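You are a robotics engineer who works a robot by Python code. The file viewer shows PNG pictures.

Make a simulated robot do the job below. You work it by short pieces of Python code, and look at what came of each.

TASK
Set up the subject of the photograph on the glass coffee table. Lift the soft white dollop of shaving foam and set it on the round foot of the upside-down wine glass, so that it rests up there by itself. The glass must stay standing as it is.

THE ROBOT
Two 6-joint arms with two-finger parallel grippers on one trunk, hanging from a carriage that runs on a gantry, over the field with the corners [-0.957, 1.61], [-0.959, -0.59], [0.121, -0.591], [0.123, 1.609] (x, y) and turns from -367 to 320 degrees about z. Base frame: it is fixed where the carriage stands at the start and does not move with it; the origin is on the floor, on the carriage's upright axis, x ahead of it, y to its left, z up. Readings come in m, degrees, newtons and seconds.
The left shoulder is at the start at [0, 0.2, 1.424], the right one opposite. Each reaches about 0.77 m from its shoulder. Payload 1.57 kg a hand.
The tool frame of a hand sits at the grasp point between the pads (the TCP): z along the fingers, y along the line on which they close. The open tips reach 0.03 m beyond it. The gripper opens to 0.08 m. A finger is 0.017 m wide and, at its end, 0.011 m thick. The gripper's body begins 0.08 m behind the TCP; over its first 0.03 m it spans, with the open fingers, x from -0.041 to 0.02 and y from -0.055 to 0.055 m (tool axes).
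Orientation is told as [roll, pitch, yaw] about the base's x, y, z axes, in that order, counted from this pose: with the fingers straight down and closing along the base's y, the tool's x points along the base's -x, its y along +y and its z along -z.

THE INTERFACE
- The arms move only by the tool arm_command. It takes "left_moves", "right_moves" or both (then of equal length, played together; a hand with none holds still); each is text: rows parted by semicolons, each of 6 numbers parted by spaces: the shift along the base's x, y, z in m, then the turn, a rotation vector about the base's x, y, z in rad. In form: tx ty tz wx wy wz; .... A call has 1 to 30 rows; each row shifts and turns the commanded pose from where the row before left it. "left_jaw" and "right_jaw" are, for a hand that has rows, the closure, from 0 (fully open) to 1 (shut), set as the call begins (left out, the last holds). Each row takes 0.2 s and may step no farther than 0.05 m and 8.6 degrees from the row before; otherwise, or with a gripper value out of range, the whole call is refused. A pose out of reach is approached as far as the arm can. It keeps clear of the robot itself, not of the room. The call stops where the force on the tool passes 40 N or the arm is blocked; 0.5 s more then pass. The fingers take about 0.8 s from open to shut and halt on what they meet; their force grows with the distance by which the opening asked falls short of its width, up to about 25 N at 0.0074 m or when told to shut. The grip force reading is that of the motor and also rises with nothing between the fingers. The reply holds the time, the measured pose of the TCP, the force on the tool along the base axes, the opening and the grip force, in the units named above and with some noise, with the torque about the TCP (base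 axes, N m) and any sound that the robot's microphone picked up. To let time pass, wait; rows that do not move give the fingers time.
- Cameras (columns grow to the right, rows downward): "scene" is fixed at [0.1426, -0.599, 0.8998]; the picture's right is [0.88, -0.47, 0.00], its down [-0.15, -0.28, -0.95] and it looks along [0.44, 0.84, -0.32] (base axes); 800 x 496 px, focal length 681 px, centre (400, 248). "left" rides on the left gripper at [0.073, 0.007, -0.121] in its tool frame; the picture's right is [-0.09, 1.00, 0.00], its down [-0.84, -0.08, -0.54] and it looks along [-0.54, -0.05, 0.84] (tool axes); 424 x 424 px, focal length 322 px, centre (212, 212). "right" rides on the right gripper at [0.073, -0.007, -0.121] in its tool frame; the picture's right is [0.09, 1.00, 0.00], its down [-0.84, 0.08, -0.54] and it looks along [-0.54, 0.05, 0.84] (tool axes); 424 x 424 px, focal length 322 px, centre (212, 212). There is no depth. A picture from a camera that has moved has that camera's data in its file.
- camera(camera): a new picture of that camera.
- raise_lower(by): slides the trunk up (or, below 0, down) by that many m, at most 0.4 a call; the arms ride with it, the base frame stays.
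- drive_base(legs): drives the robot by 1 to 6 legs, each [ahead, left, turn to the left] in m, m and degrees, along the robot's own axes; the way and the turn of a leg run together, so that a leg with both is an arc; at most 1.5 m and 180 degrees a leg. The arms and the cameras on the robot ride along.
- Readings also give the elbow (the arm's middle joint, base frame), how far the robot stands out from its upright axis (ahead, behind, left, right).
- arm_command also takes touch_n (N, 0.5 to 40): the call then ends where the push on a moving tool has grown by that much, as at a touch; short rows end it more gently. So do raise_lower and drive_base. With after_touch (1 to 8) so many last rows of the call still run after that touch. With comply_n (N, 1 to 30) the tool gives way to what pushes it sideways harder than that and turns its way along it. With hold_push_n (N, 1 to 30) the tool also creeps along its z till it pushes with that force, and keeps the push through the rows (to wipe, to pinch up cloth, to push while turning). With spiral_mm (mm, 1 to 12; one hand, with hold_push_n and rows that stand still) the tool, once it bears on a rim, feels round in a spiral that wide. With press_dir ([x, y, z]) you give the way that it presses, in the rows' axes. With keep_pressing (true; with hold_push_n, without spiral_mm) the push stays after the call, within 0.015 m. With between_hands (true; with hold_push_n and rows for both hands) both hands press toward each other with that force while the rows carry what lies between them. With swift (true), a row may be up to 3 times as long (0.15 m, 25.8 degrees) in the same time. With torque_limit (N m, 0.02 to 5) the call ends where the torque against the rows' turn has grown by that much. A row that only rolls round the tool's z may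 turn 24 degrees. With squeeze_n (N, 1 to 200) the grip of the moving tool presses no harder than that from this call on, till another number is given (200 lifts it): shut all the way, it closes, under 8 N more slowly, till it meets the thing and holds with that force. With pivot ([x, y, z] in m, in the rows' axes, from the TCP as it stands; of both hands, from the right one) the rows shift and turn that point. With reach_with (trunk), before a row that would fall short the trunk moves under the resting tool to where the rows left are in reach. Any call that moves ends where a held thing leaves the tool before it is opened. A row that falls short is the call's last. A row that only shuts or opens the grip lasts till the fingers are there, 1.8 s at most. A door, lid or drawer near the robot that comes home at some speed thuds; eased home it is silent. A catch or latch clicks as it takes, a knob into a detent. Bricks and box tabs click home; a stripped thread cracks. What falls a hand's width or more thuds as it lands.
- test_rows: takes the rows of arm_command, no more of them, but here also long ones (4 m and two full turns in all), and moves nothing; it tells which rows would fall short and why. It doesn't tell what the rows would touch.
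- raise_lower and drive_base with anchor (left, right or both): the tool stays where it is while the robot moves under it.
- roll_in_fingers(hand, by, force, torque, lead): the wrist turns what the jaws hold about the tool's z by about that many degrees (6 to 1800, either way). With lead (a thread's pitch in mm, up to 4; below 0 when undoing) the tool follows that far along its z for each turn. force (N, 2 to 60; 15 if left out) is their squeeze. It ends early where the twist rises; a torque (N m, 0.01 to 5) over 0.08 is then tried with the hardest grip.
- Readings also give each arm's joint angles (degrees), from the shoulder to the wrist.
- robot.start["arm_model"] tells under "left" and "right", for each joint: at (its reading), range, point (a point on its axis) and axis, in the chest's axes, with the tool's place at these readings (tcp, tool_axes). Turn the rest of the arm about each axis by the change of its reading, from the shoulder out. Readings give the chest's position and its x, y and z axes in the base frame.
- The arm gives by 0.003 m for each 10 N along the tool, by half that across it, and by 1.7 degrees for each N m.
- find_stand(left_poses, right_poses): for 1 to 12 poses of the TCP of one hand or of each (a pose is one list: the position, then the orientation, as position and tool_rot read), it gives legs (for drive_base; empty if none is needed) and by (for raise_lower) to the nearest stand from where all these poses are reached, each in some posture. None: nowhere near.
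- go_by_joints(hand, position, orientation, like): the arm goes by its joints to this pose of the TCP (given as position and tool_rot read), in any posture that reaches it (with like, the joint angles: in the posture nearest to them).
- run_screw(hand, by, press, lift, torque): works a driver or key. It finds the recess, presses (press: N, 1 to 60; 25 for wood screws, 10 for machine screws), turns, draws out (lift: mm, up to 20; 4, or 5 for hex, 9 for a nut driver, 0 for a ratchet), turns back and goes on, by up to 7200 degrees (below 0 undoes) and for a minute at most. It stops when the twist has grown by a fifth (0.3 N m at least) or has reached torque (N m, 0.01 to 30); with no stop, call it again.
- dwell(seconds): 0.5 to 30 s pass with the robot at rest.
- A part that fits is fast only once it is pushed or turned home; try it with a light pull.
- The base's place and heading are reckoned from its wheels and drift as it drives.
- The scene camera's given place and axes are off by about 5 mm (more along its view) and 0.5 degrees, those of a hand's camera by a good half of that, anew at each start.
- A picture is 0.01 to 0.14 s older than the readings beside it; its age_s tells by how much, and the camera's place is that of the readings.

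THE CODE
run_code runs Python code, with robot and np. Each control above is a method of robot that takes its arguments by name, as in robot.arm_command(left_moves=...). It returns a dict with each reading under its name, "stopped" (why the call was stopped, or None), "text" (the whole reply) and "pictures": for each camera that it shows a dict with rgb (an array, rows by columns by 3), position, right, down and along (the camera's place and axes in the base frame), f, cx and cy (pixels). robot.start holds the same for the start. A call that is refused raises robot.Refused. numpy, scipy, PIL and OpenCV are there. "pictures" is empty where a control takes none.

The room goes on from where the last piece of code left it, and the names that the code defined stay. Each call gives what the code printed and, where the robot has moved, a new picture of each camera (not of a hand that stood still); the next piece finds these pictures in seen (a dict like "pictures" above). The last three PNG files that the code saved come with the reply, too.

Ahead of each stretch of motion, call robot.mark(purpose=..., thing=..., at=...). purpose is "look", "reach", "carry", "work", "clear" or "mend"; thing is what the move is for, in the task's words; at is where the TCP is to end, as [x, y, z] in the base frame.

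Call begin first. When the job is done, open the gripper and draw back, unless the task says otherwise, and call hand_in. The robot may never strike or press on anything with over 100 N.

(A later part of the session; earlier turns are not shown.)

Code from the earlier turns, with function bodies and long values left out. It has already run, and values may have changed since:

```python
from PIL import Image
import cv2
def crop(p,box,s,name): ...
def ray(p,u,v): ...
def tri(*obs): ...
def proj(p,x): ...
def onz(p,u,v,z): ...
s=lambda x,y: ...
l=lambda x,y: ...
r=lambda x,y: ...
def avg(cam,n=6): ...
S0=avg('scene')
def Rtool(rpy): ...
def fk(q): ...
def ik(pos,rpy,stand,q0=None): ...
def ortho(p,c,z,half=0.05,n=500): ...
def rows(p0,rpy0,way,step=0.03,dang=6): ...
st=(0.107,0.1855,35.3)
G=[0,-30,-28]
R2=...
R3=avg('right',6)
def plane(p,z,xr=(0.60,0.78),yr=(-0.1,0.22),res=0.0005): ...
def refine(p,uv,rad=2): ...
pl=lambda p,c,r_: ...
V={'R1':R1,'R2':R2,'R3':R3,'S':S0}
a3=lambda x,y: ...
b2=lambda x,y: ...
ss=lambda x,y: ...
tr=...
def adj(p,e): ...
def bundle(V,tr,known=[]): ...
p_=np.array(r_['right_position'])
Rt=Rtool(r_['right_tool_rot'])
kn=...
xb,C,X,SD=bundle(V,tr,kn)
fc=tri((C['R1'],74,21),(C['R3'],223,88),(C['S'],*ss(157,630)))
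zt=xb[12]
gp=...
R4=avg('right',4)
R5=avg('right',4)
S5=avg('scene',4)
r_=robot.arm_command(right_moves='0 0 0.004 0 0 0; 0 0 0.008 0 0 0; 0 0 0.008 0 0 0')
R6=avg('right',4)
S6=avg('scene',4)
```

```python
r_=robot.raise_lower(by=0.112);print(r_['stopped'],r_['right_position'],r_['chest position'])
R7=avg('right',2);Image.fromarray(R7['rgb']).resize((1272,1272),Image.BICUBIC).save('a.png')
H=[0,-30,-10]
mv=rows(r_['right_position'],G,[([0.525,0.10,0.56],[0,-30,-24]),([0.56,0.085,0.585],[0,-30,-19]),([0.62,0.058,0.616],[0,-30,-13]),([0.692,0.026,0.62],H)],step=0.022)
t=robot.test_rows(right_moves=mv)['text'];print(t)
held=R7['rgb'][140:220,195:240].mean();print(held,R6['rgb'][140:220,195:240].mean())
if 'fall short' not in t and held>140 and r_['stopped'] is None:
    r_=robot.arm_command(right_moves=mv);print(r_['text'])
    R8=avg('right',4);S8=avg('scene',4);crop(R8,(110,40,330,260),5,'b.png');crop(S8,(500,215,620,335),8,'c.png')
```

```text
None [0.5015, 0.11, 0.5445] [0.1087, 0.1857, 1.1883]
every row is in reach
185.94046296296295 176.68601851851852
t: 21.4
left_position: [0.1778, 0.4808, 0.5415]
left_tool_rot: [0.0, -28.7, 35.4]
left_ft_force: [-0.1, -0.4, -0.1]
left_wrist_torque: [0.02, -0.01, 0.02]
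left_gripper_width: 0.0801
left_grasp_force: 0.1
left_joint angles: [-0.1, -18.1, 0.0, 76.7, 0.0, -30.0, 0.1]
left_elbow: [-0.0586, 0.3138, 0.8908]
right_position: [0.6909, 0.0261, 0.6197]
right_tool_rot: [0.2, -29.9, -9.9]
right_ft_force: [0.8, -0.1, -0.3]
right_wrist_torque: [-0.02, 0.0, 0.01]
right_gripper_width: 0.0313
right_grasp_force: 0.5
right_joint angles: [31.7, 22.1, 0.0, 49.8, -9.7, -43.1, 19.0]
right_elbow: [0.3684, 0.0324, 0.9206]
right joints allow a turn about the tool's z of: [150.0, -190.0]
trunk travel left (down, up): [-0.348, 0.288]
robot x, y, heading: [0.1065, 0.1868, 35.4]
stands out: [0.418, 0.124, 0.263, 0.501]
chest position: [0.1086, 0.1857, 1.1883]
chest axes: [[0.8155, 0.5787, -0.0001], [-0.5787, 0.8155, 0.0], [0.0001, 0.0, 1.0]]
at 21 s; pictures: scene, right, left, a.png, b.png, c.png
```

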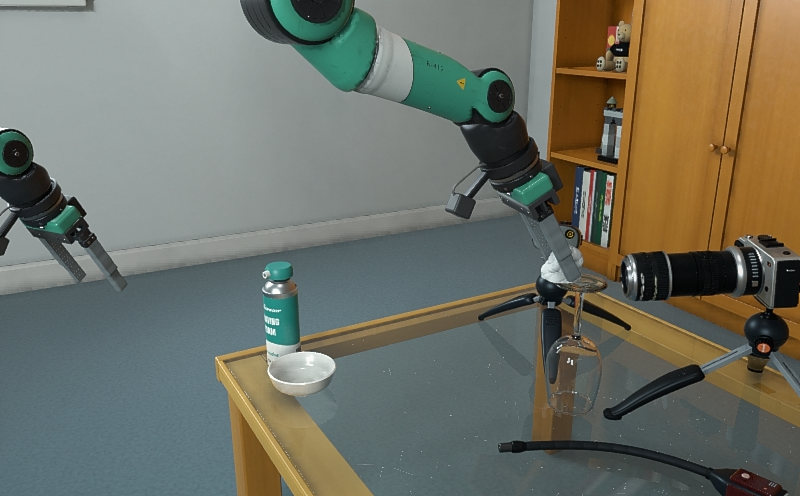

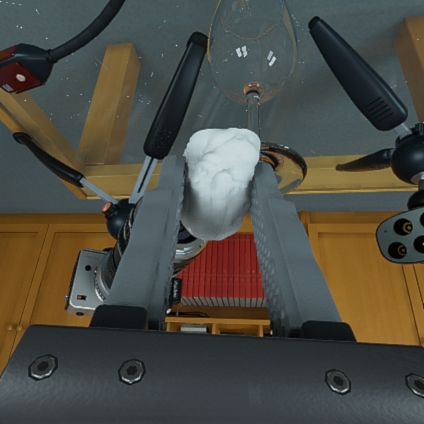

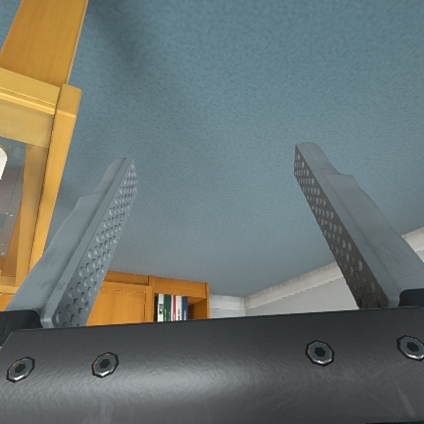

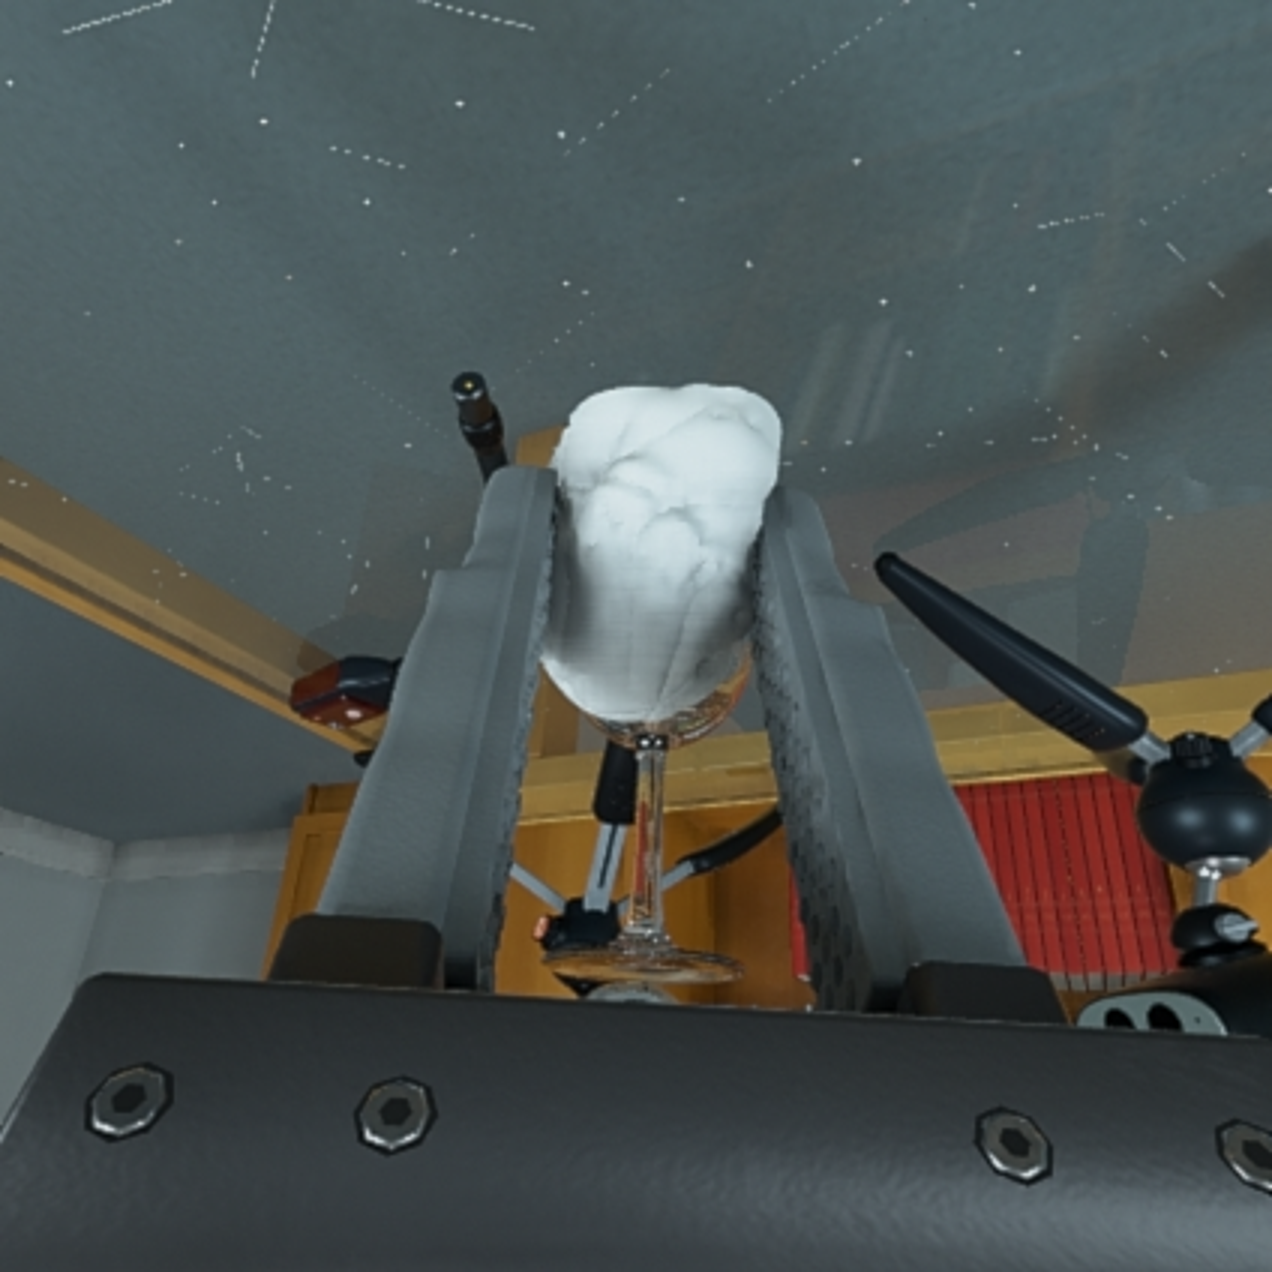

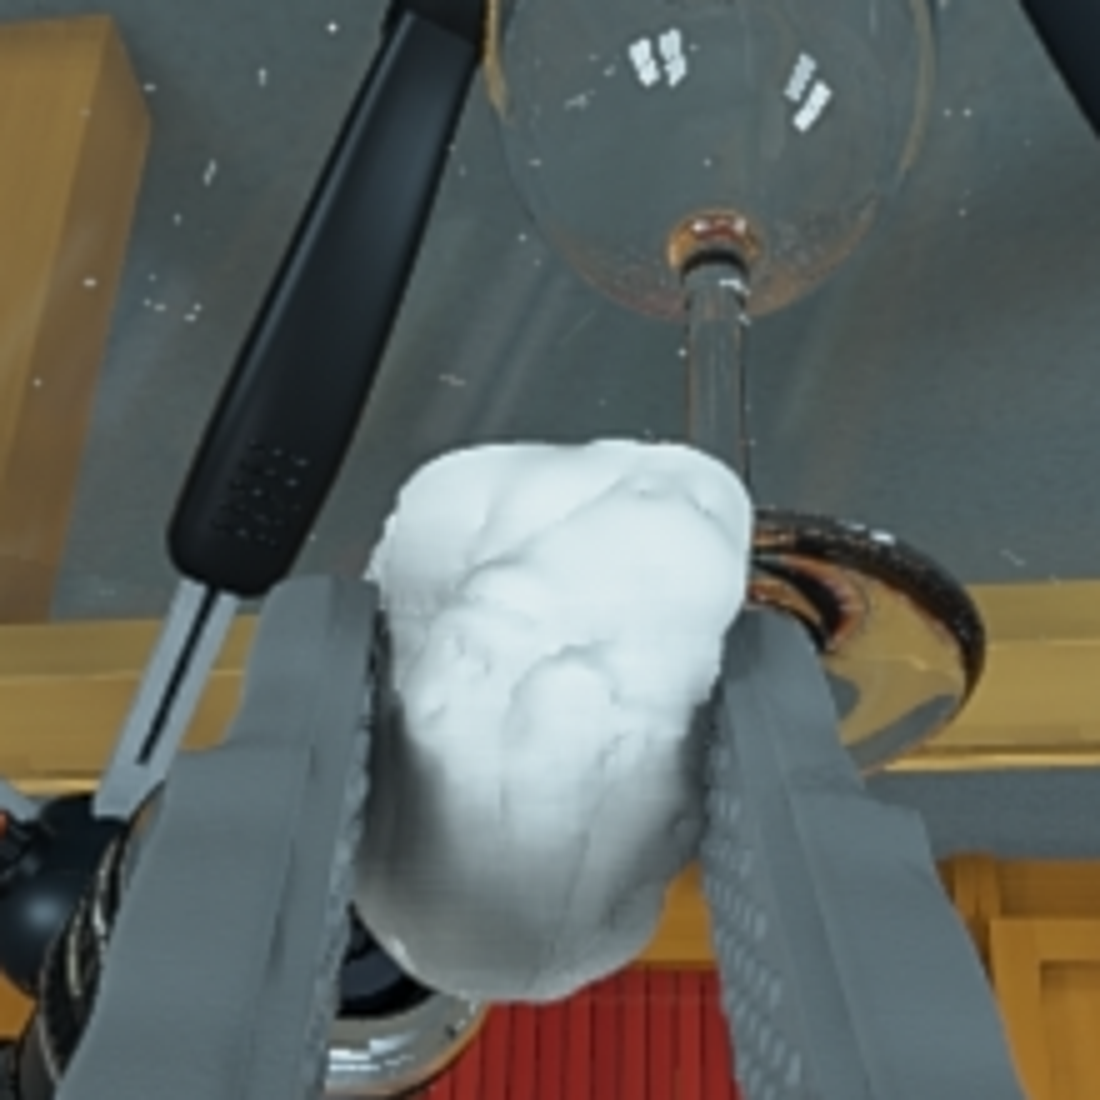

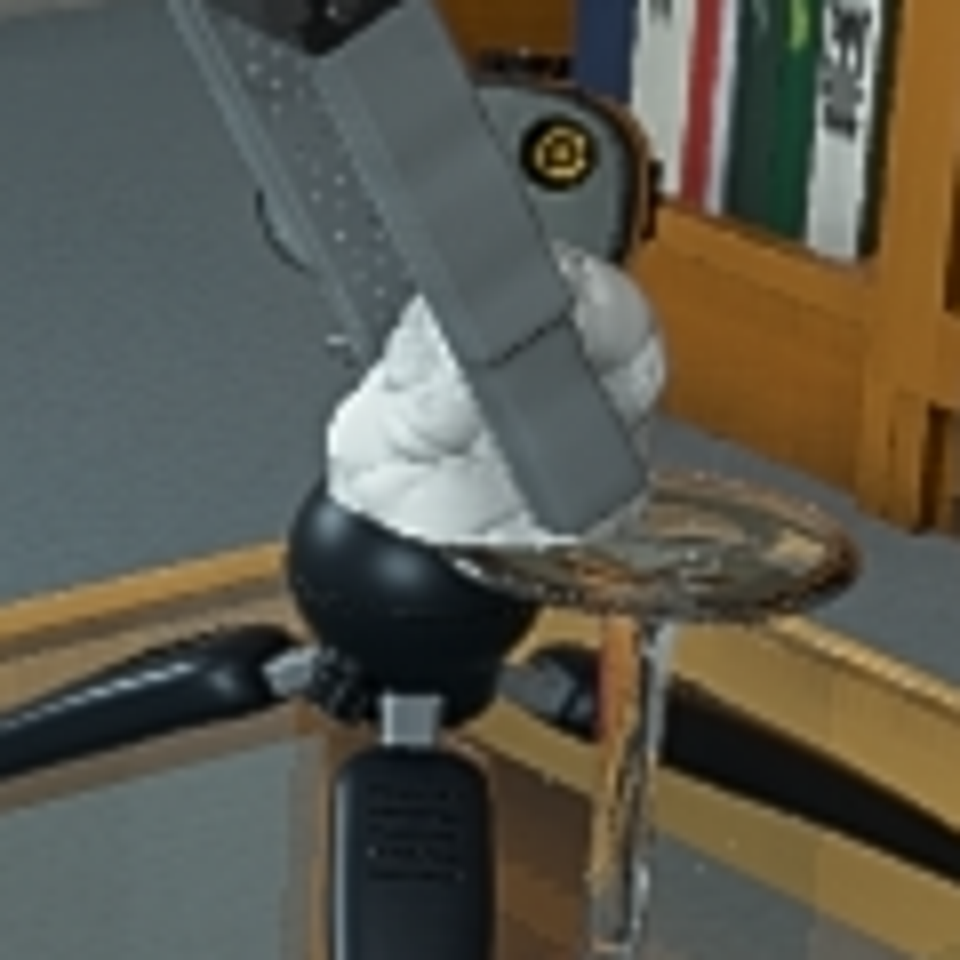

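```python
ch=lambda p:adj(p,xb[:6]);cs=lambda p:adj(p,xb[6:12])
print('old place seen from R7',proj(ch(R7),X[-3]),proj(ch(R7),X[-2]),'observed (217,247) (214.5,322)')
print('stem/bowl',tri((ch(R8),110+715/5,40+262/5),(cs(S8),577,338)))
S9=avg('scene',6);R9=avg('right',6)
Image.fromarray(np.hstack([p['rgb'][265:455,500:640] for p in(S6,S8,S9)])).resize((1680,760),Image.BICUBIC).save('a.png')
d=np.abs(S9['rgb'].astype(int)-S0['rgb']).max(2);Image.fromarray(np.clip(d*4,0,255).astype('u1')).resize((1600,992)).save('b.png')
crop(R9,(180,0,330,210),6,'c.png')
print(np.abs(R9['rgb'].astype(int)-R8['rgb'])[0:200,200:320].mean(),np.abs(R9['rgb'].astype(int)-R8['rgb'])[0:200,200:320].max())
```

```text
old place seen from R7 [217.68266316 248.0620505 ] [214.8679097  323.07220121] observed (217,247) (214.5,322)
stem/bowl (array([0.7571, 0.0454, 0.4806]), [0.0002, 0.0002])
1.7985 5
at 21 s; pictures: a.png, b.png, c.png
```

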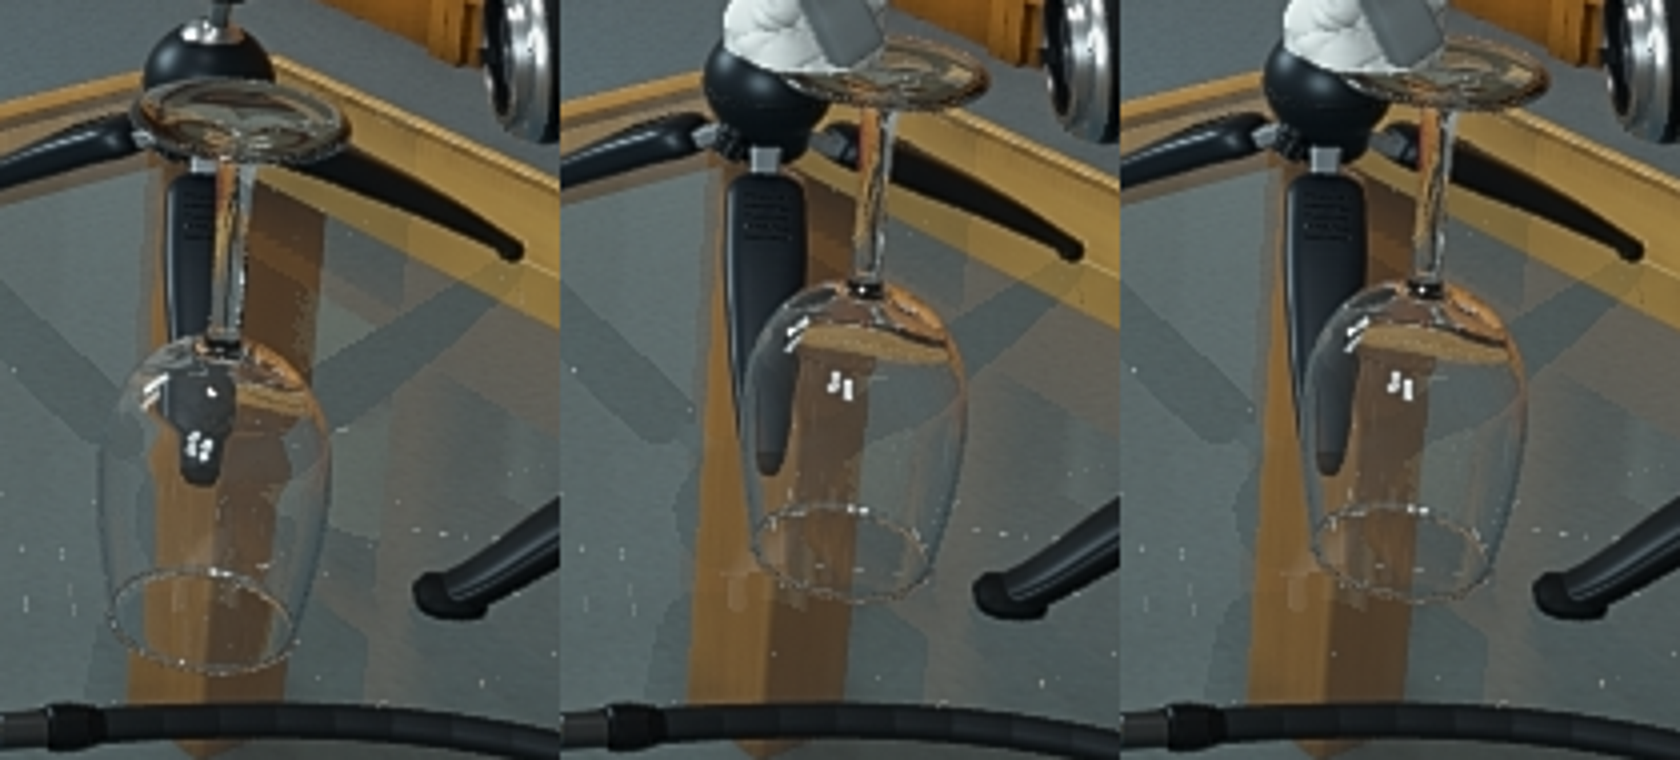

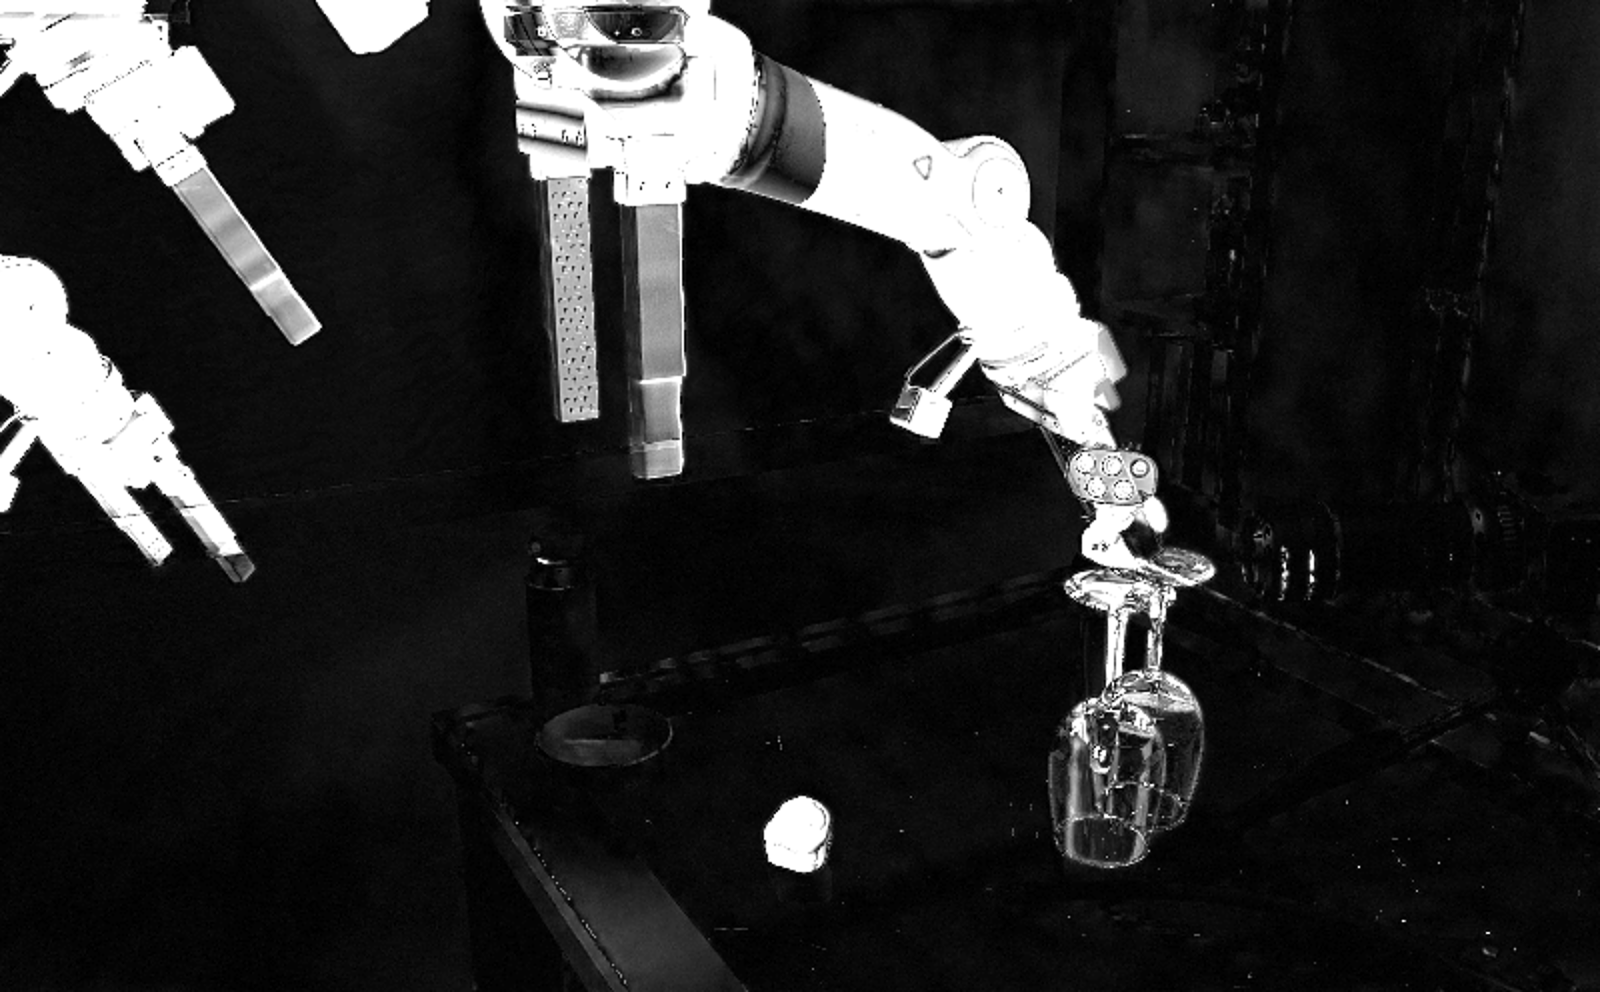

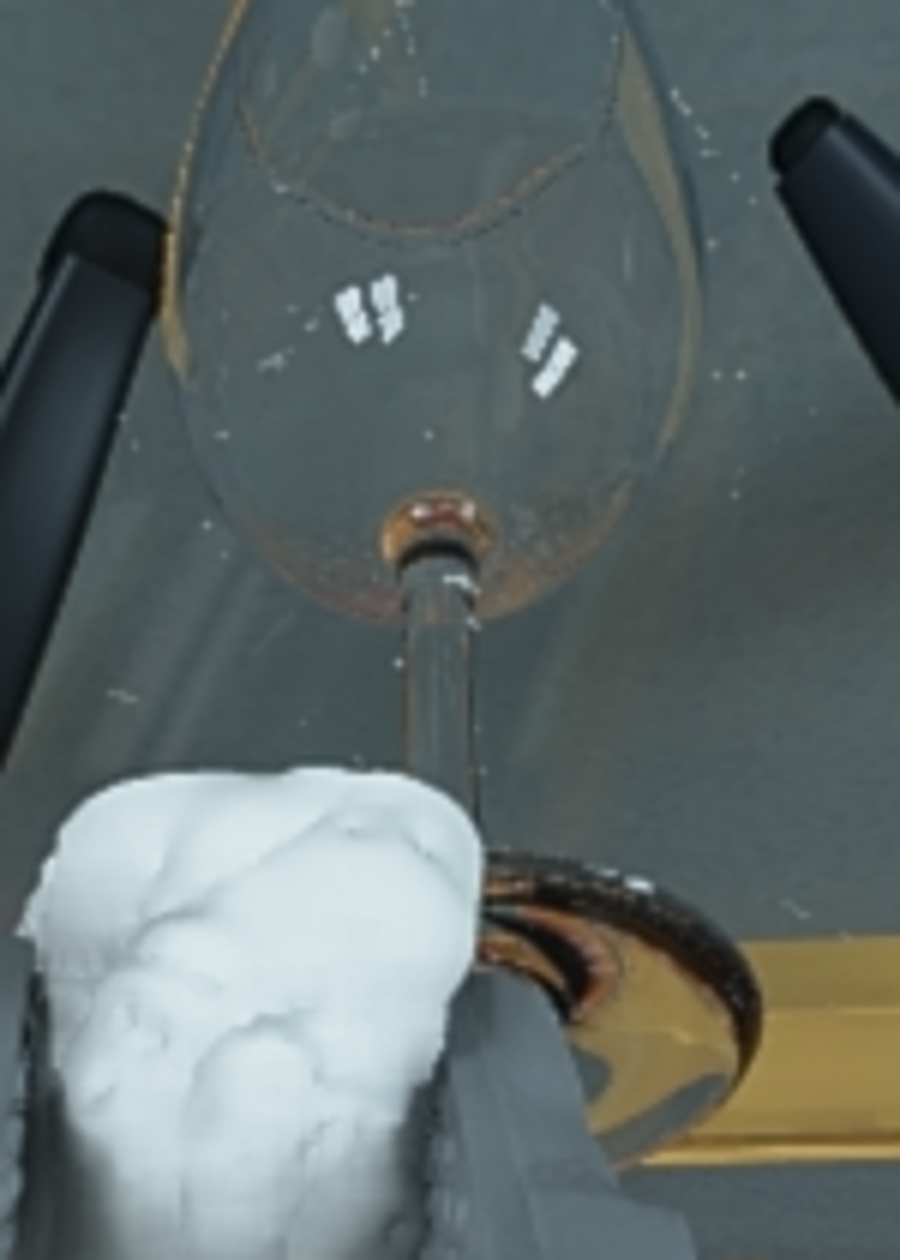

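```python
def circ(c,r,n=(0,0,1),N=90):
    n=np.array(n,float);n/=np.linalg.norm(n);a=np.cross(n,[0.3,0.9,0.1]);a/=np.linalg.norm(a);b=np.cross(n,a)
    return [np.array(c)+r*(np.cos(t)*a+np.sin(t)*b) for t in np.linspace(0,2*np.pi,N)]
def over(p,box,s_,pts):
    im=np.array(Image.fromarray(p['rgb']).crop(box).resize(((box[2]-box[0])*s_,(box[3]-box[1])*s_),Image.BICUBIC))
    for x in pts:
        u=(proj(p,x)-box[:2])*s_;cv2.circle(im,(int(u[0]),int(u[1])),1,(255,0,0),-1)
    return im
print('foot from scene at z',onz(cs(S9),581.3,283.4,X[-2][2]),'rim',onz(cs(S9),500+281/4,265+553/4,zt))
lf=tri((ch(R2),435/2,378/2),(cs(S0),626,277));print('lens',lf)
F=np.array([0.757,0.0458,0.564])
pts=circ(F,0.0355)+circ(lf[0],0.028,(0.88,-0.47,0))
Image.fromarray(np.hstack([over(ch(R9),(130,110,330,290),4,pts),over(cs(S9),(535,230,655,320),8,pts)])).save('a.png')
Image.fromarray(np.hstack([over(ch(R2),(180,110,260,210),7,circ(X[-2],0.0355)+pts[90:]),over(cs(S0),(520,230,650,330),7,circ(X[-2],0.0355))])).save('b.png')
for yw in(-10,-18):
  q=None
  for z in(0.65,0.66,0.67,0.68,0.69,0.70):
    q,e=ik([0.747,0.048,z],[0,-30,yw],st+(1.188,),q);print(yw,z,q.round(0),round(e,4))
```

```text
foot from scene at z [0.75287442 0.04130927 0.5640172 ] rim [0.75521015 0.04568782 0.37790055]
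lens (array([ 0.7783, -0.0118,  0.5876]), [0.0014, 0.0014])
-10 0.65 [ 29.  39.  26. -13. -37.  25.] 0.0
-10 0.66 [ 29.  36.  35. -12. -43.  23.] 0.0
-10 0.67 [ 29.  34.  42. -11. -47.  22.] 0.0
-10 0.68 [ 29.  33.  47. -10. -51.  21.] 0.0
-10 0.69 [ 29.  32.  51. -10. -54.  20.] 0.0
-10 0.7 [ 29.  31.  53. -10. -55.  20.] 0.005
-18 0.65 [ 27.  45.  14. -23. -34.  43.] 0.0015
-18 0.66 [ 27.  39.  29. -19. -42.  37.] 0.0
-18 0.67 [ 27.  36.  37. -17. -48.  35.] 0.0
-18 0.68 [ 27.  35.  43. -16. -52.  33.] 0.0
-18 0.69 [ 27.  33.  48. -16. -55.  32.] 0.0
-18 0.7 [ 27.  33.  49. -16. -55.  32.] 0.0068
at 21 s; pictures: a.png, b.png
```

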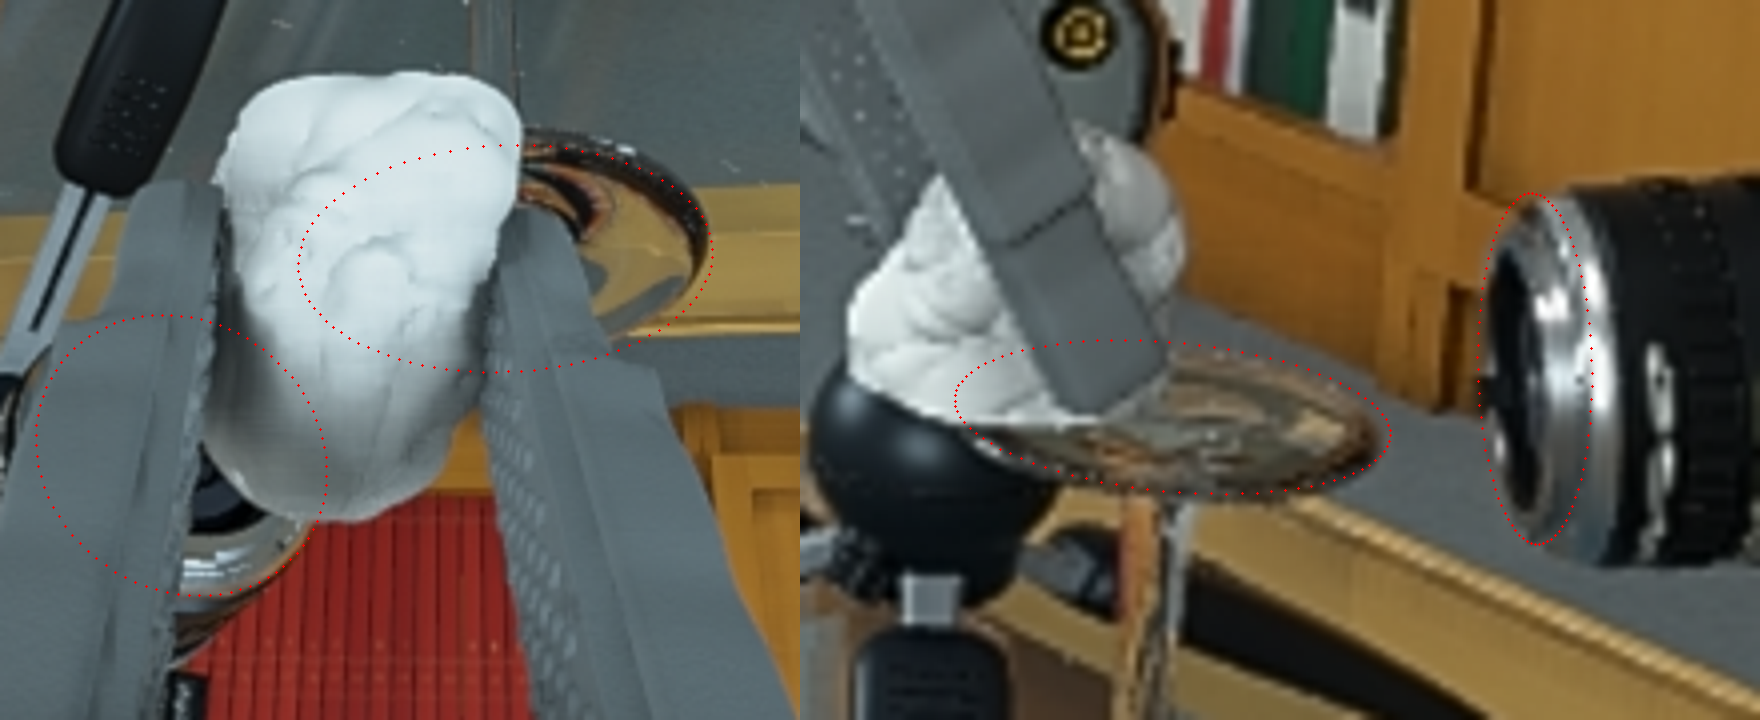

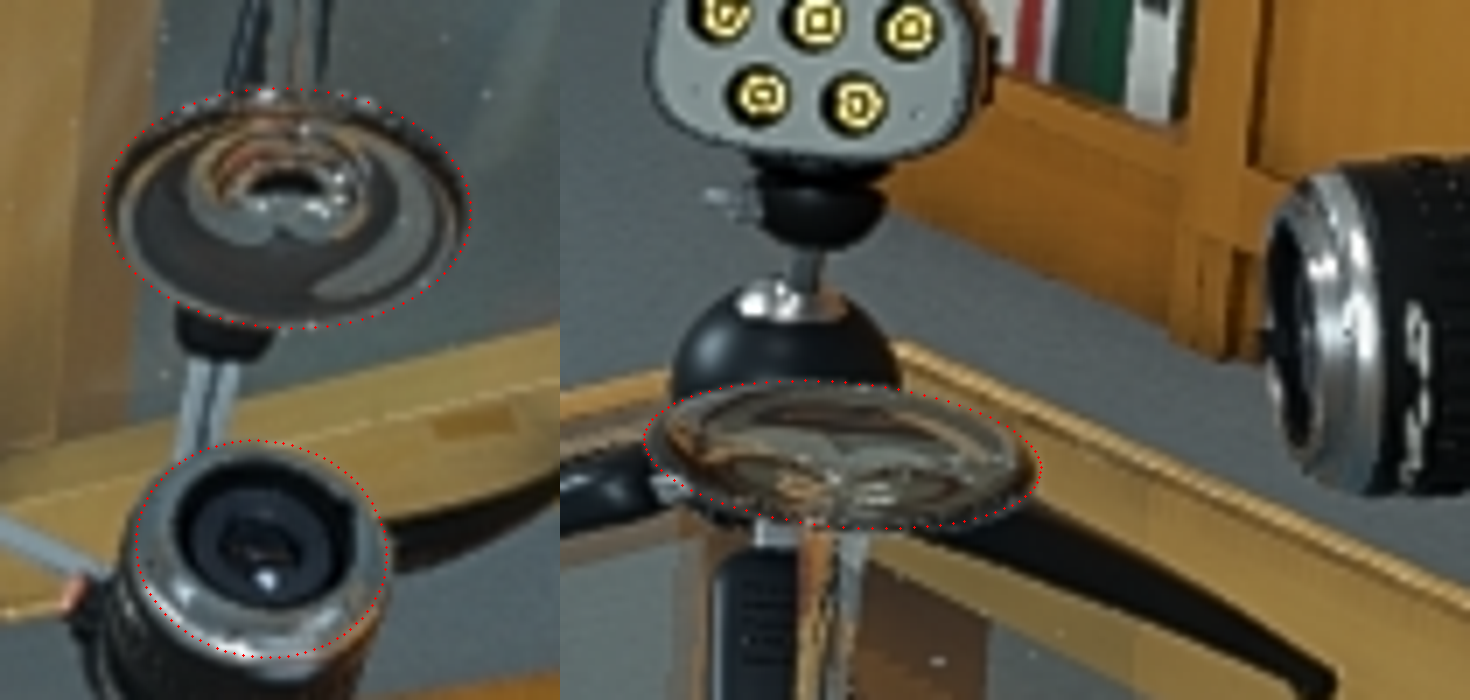

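```python
F=np.array([0.7555,0.0452,0.563])
robot.mark(purpose='carry',thing='dollop of shaving foam',at=[0.746,0.047,0.60])
mv=rows([0.692,0.026,0.62],H,[([0.72,0.037,0.638],H),([0.7465,0.047,0.665],H)],step=0.018)
t=robot.test_rows(right_moves=mv)['text'];print(t)
if 'fall short' not in t:
    r_=robot.arm_command(right_moves=mv);print(r_['stopped'],r_['right_position'],r_['right_tool_rot'])
    R10=avg('right',4);S10=avg('scene',4)
    Image.fromarray(np.hstack([over(ch(R10),(120,0,320,180),4,circ(F,0.035)),over(cs(S10),(525,220,645,310),8,circ(F,0.035))])).save('a.png')
    dd=np.abs(S10['rgb'].astype(int)-S9['rgb'])[300:420,540:610].mean();print('glass change',dd,np.abs(S6['rgb'].astype(int)-S9['rgb'])[300:420,540:610].mean())
    if dd<5 and r_['stopped'] is None:
        r_=robot.raise_lower(by=0.613-r_['right_position'][2]);print(r_['text'])
        R11=avg('right',4);S11=avg('scene',4)
        Image.fromarray(np.hstack([over(ch(R11),(120,70,320,250),4,circ(F,0.035)),over(cs(S11),(525,220,645,310),8,circ(F,0.035))])).save('b.png')
```

```text
every row is in reach
None [0.7457, 0.0472, 0.6661] [0.1, -29.9, -9.9]
glass change 0.8018253968253968 13.876865079365079
t: 24.3
left_position: [0.1798, 0.4805, 0.4883]
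left_tool_rot: [0.0, -28.7, 35.4]
left_ft_force: [-0.5, 0.2, -0.3]
left_wrist_torque: [0.0, -0.01, 0.0]
left_gripper_width: 0.0801
left_grasp_force: 0.0
left_joint angles: [-0.2, -17.9, 0.0, 76.4, -0.2, -29.7, 0.3]
left_elbow: [-0.0613, 0.314, 0.8376]
right_position: [0.7462, 0.0457, 0.6128]
right_tool_rot: [0.1, -29.9, -9.9]
right_ft_force: [-0.7, 0.0, 0.6]
right_wrist_torque: [0.01, 0.04, -0.02]
right_gripper_width: 0.0313
right_grasp_force: 0.1
right_joint angles: [29.5, 33.8, 0.0, 40.6, -10.8, -46.0, 21.4]
right_elbow: [0.4187, 0.0449, 0.9012]
trunk travel left (down, up): [-0.295, 0.341]
robot x, y, heading: [0.1066, 0.1868, 35.4]
stands out: [0.474, 0.123, 0.263, 0.517]
chest position: [0.1083, 0.186, 1.1356]
chest axes: [[0.8155, 0.5787, 0.0001], [-0.5787, 0.8155, 0.0], [-0.0001, 0.0, 1.0]]
at 24 s; pictures: scene, right, left, a.png, b.png
```

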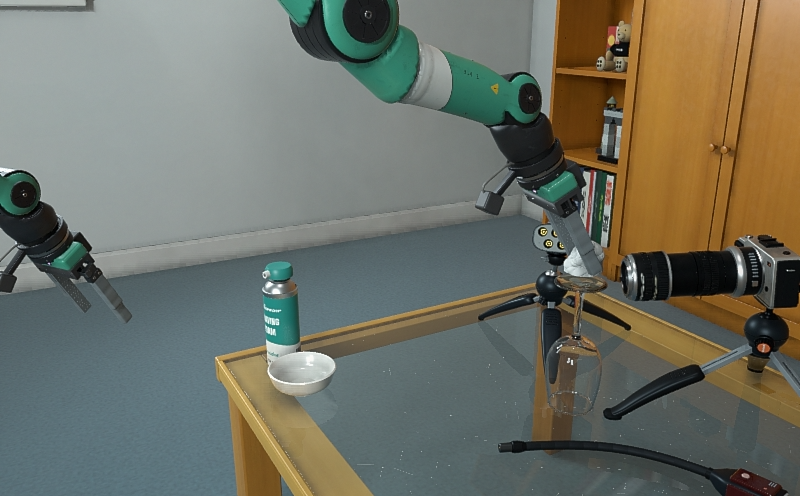

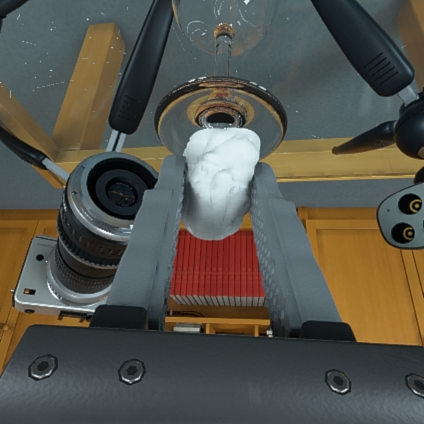

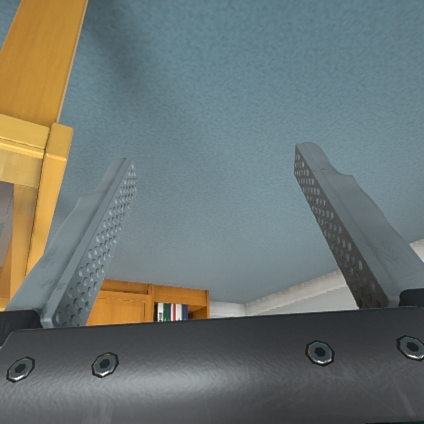

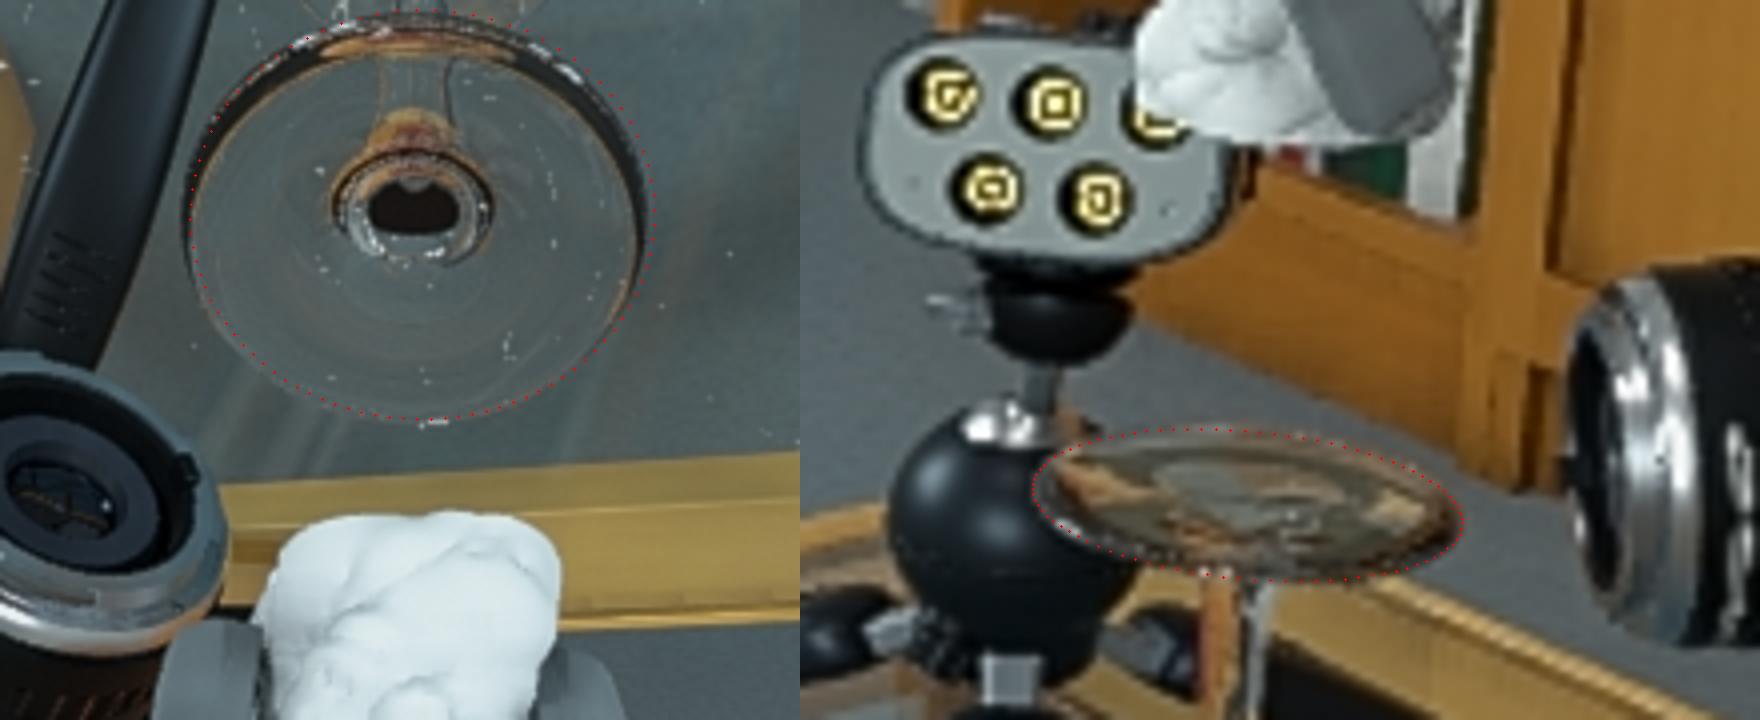

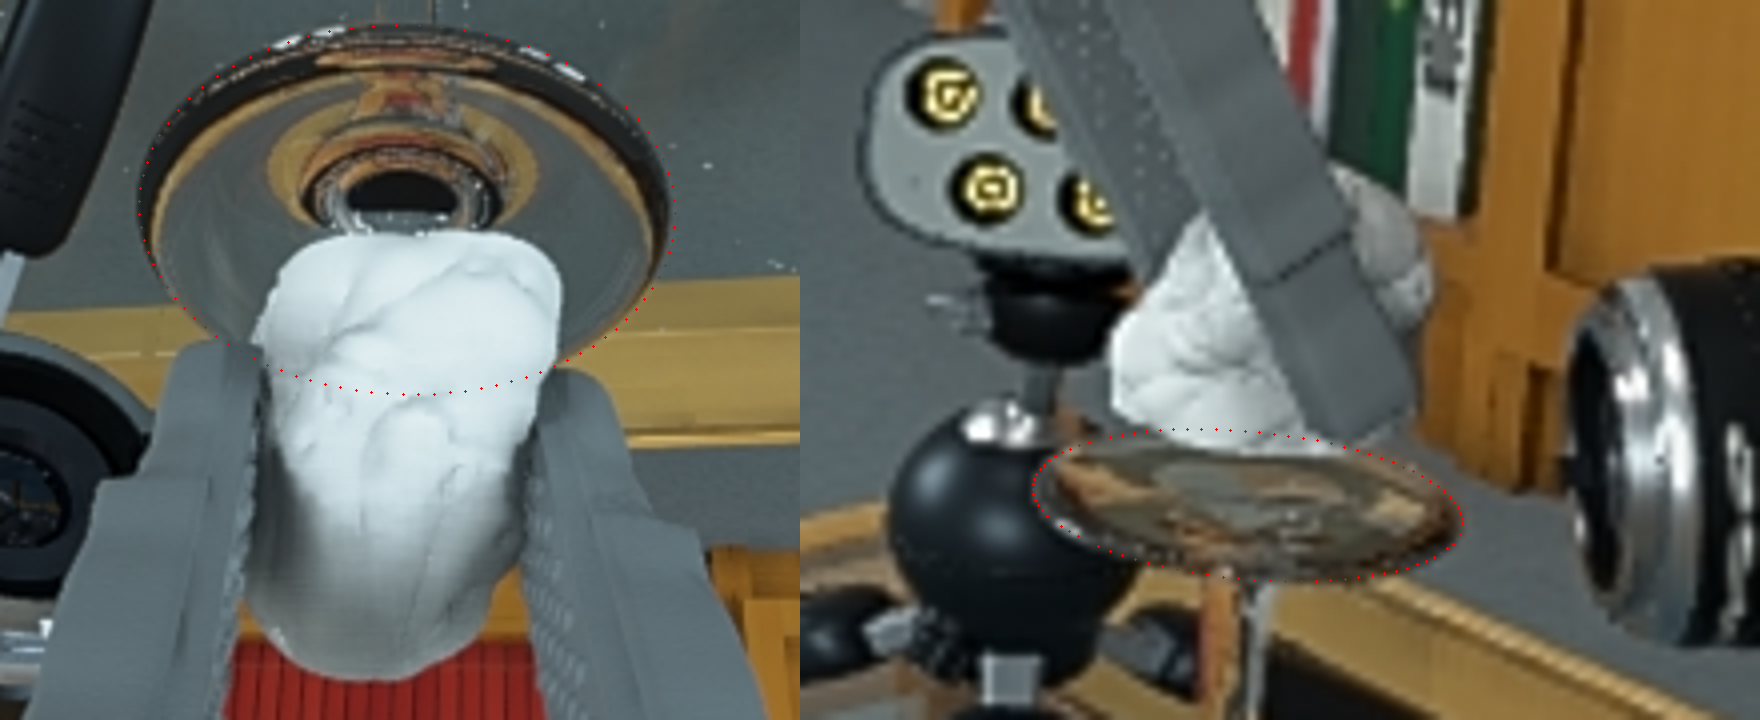

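```python
mv='; '.join(['-0.0003 0 -0.0027 0 0 0']*5)
t=robot.test_rows(right_moves=mv)['text'];print(t)
if 'fall short' not in t:
    robot.mark(purpose='carry',thing='dollop of shaving foam',at=[0.7447,0.046,0.5995])
    r_=robot.arm_command(right_moves=mv,touch_n=2.5);print(r_['text'])
    R12=avg('right',4);S12=avg('scene',4)
    Image.fromarray(np.hstack([over(ch(R12),(120,70,320,250),4,circ(F,0.035)),over(cs(S12),(525,220,645,310),8,circ(F,0.035))])).save('b.png')
    Image.fromarray(np.hstack([p['rgb'][110:260,165:280] for p in(R5,R11,R12)])).resize((1725,750),Image.BICUBIC).save('a.png')
```

```text
every row is in reach
t: 25.7
left_position: [0.1796, 0.4804, 0.4881]
left_tool_rot: [0.0, -28.7, 35.2]
left_ft_force: [0.1, -0.2, 0.4]
left_wrist_torque: [0.0, -0.01, -0.02]
left_gripper_width: 0.0801
left_grasp_force: 0.1
left_joint angles: [-0.2, -17.9, 0.0, 76.3, -0.1, -29.7, 0.3]
left_elbow: [-0.0613, 0.314, 0.8376]
right_position: [0.7439, 0.0455, 0.5997]
right_tool_rot: [0.1, -29.9, -9.9]
right_ft_force: [0.4, 0.5, 0.5]
right_wrist_torque: [0.03, 0.0, 0.02]
right_gripper_width: 0.0314
right_grasp_force: 0.4
right_joint angles: [29.5, 36.1, 0.0, 32.6, -11.9, -40.3, 23.0]
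right_elbow: [0.4269, 0.0468, 0.9095]
right joints allow a turn about the tool's z of: [150.0, -190.0]
trunk travel left (down, up): [-0.295, 0.341]
robot x, y, heading: [0.1065, 0.1868, 35.4]
stands out: [0.473, 0.123, 0.263, 0.517]
chest position: [0.1082, 0.186, 1.1356]
chest axes: [[0.8155, 0.5787, 0.0], [-0.5787, 0.8155, 0.0], [0.0, 0.0, 1.0]]
at 26 s; pictures: scene, right, b.png, a.png
```

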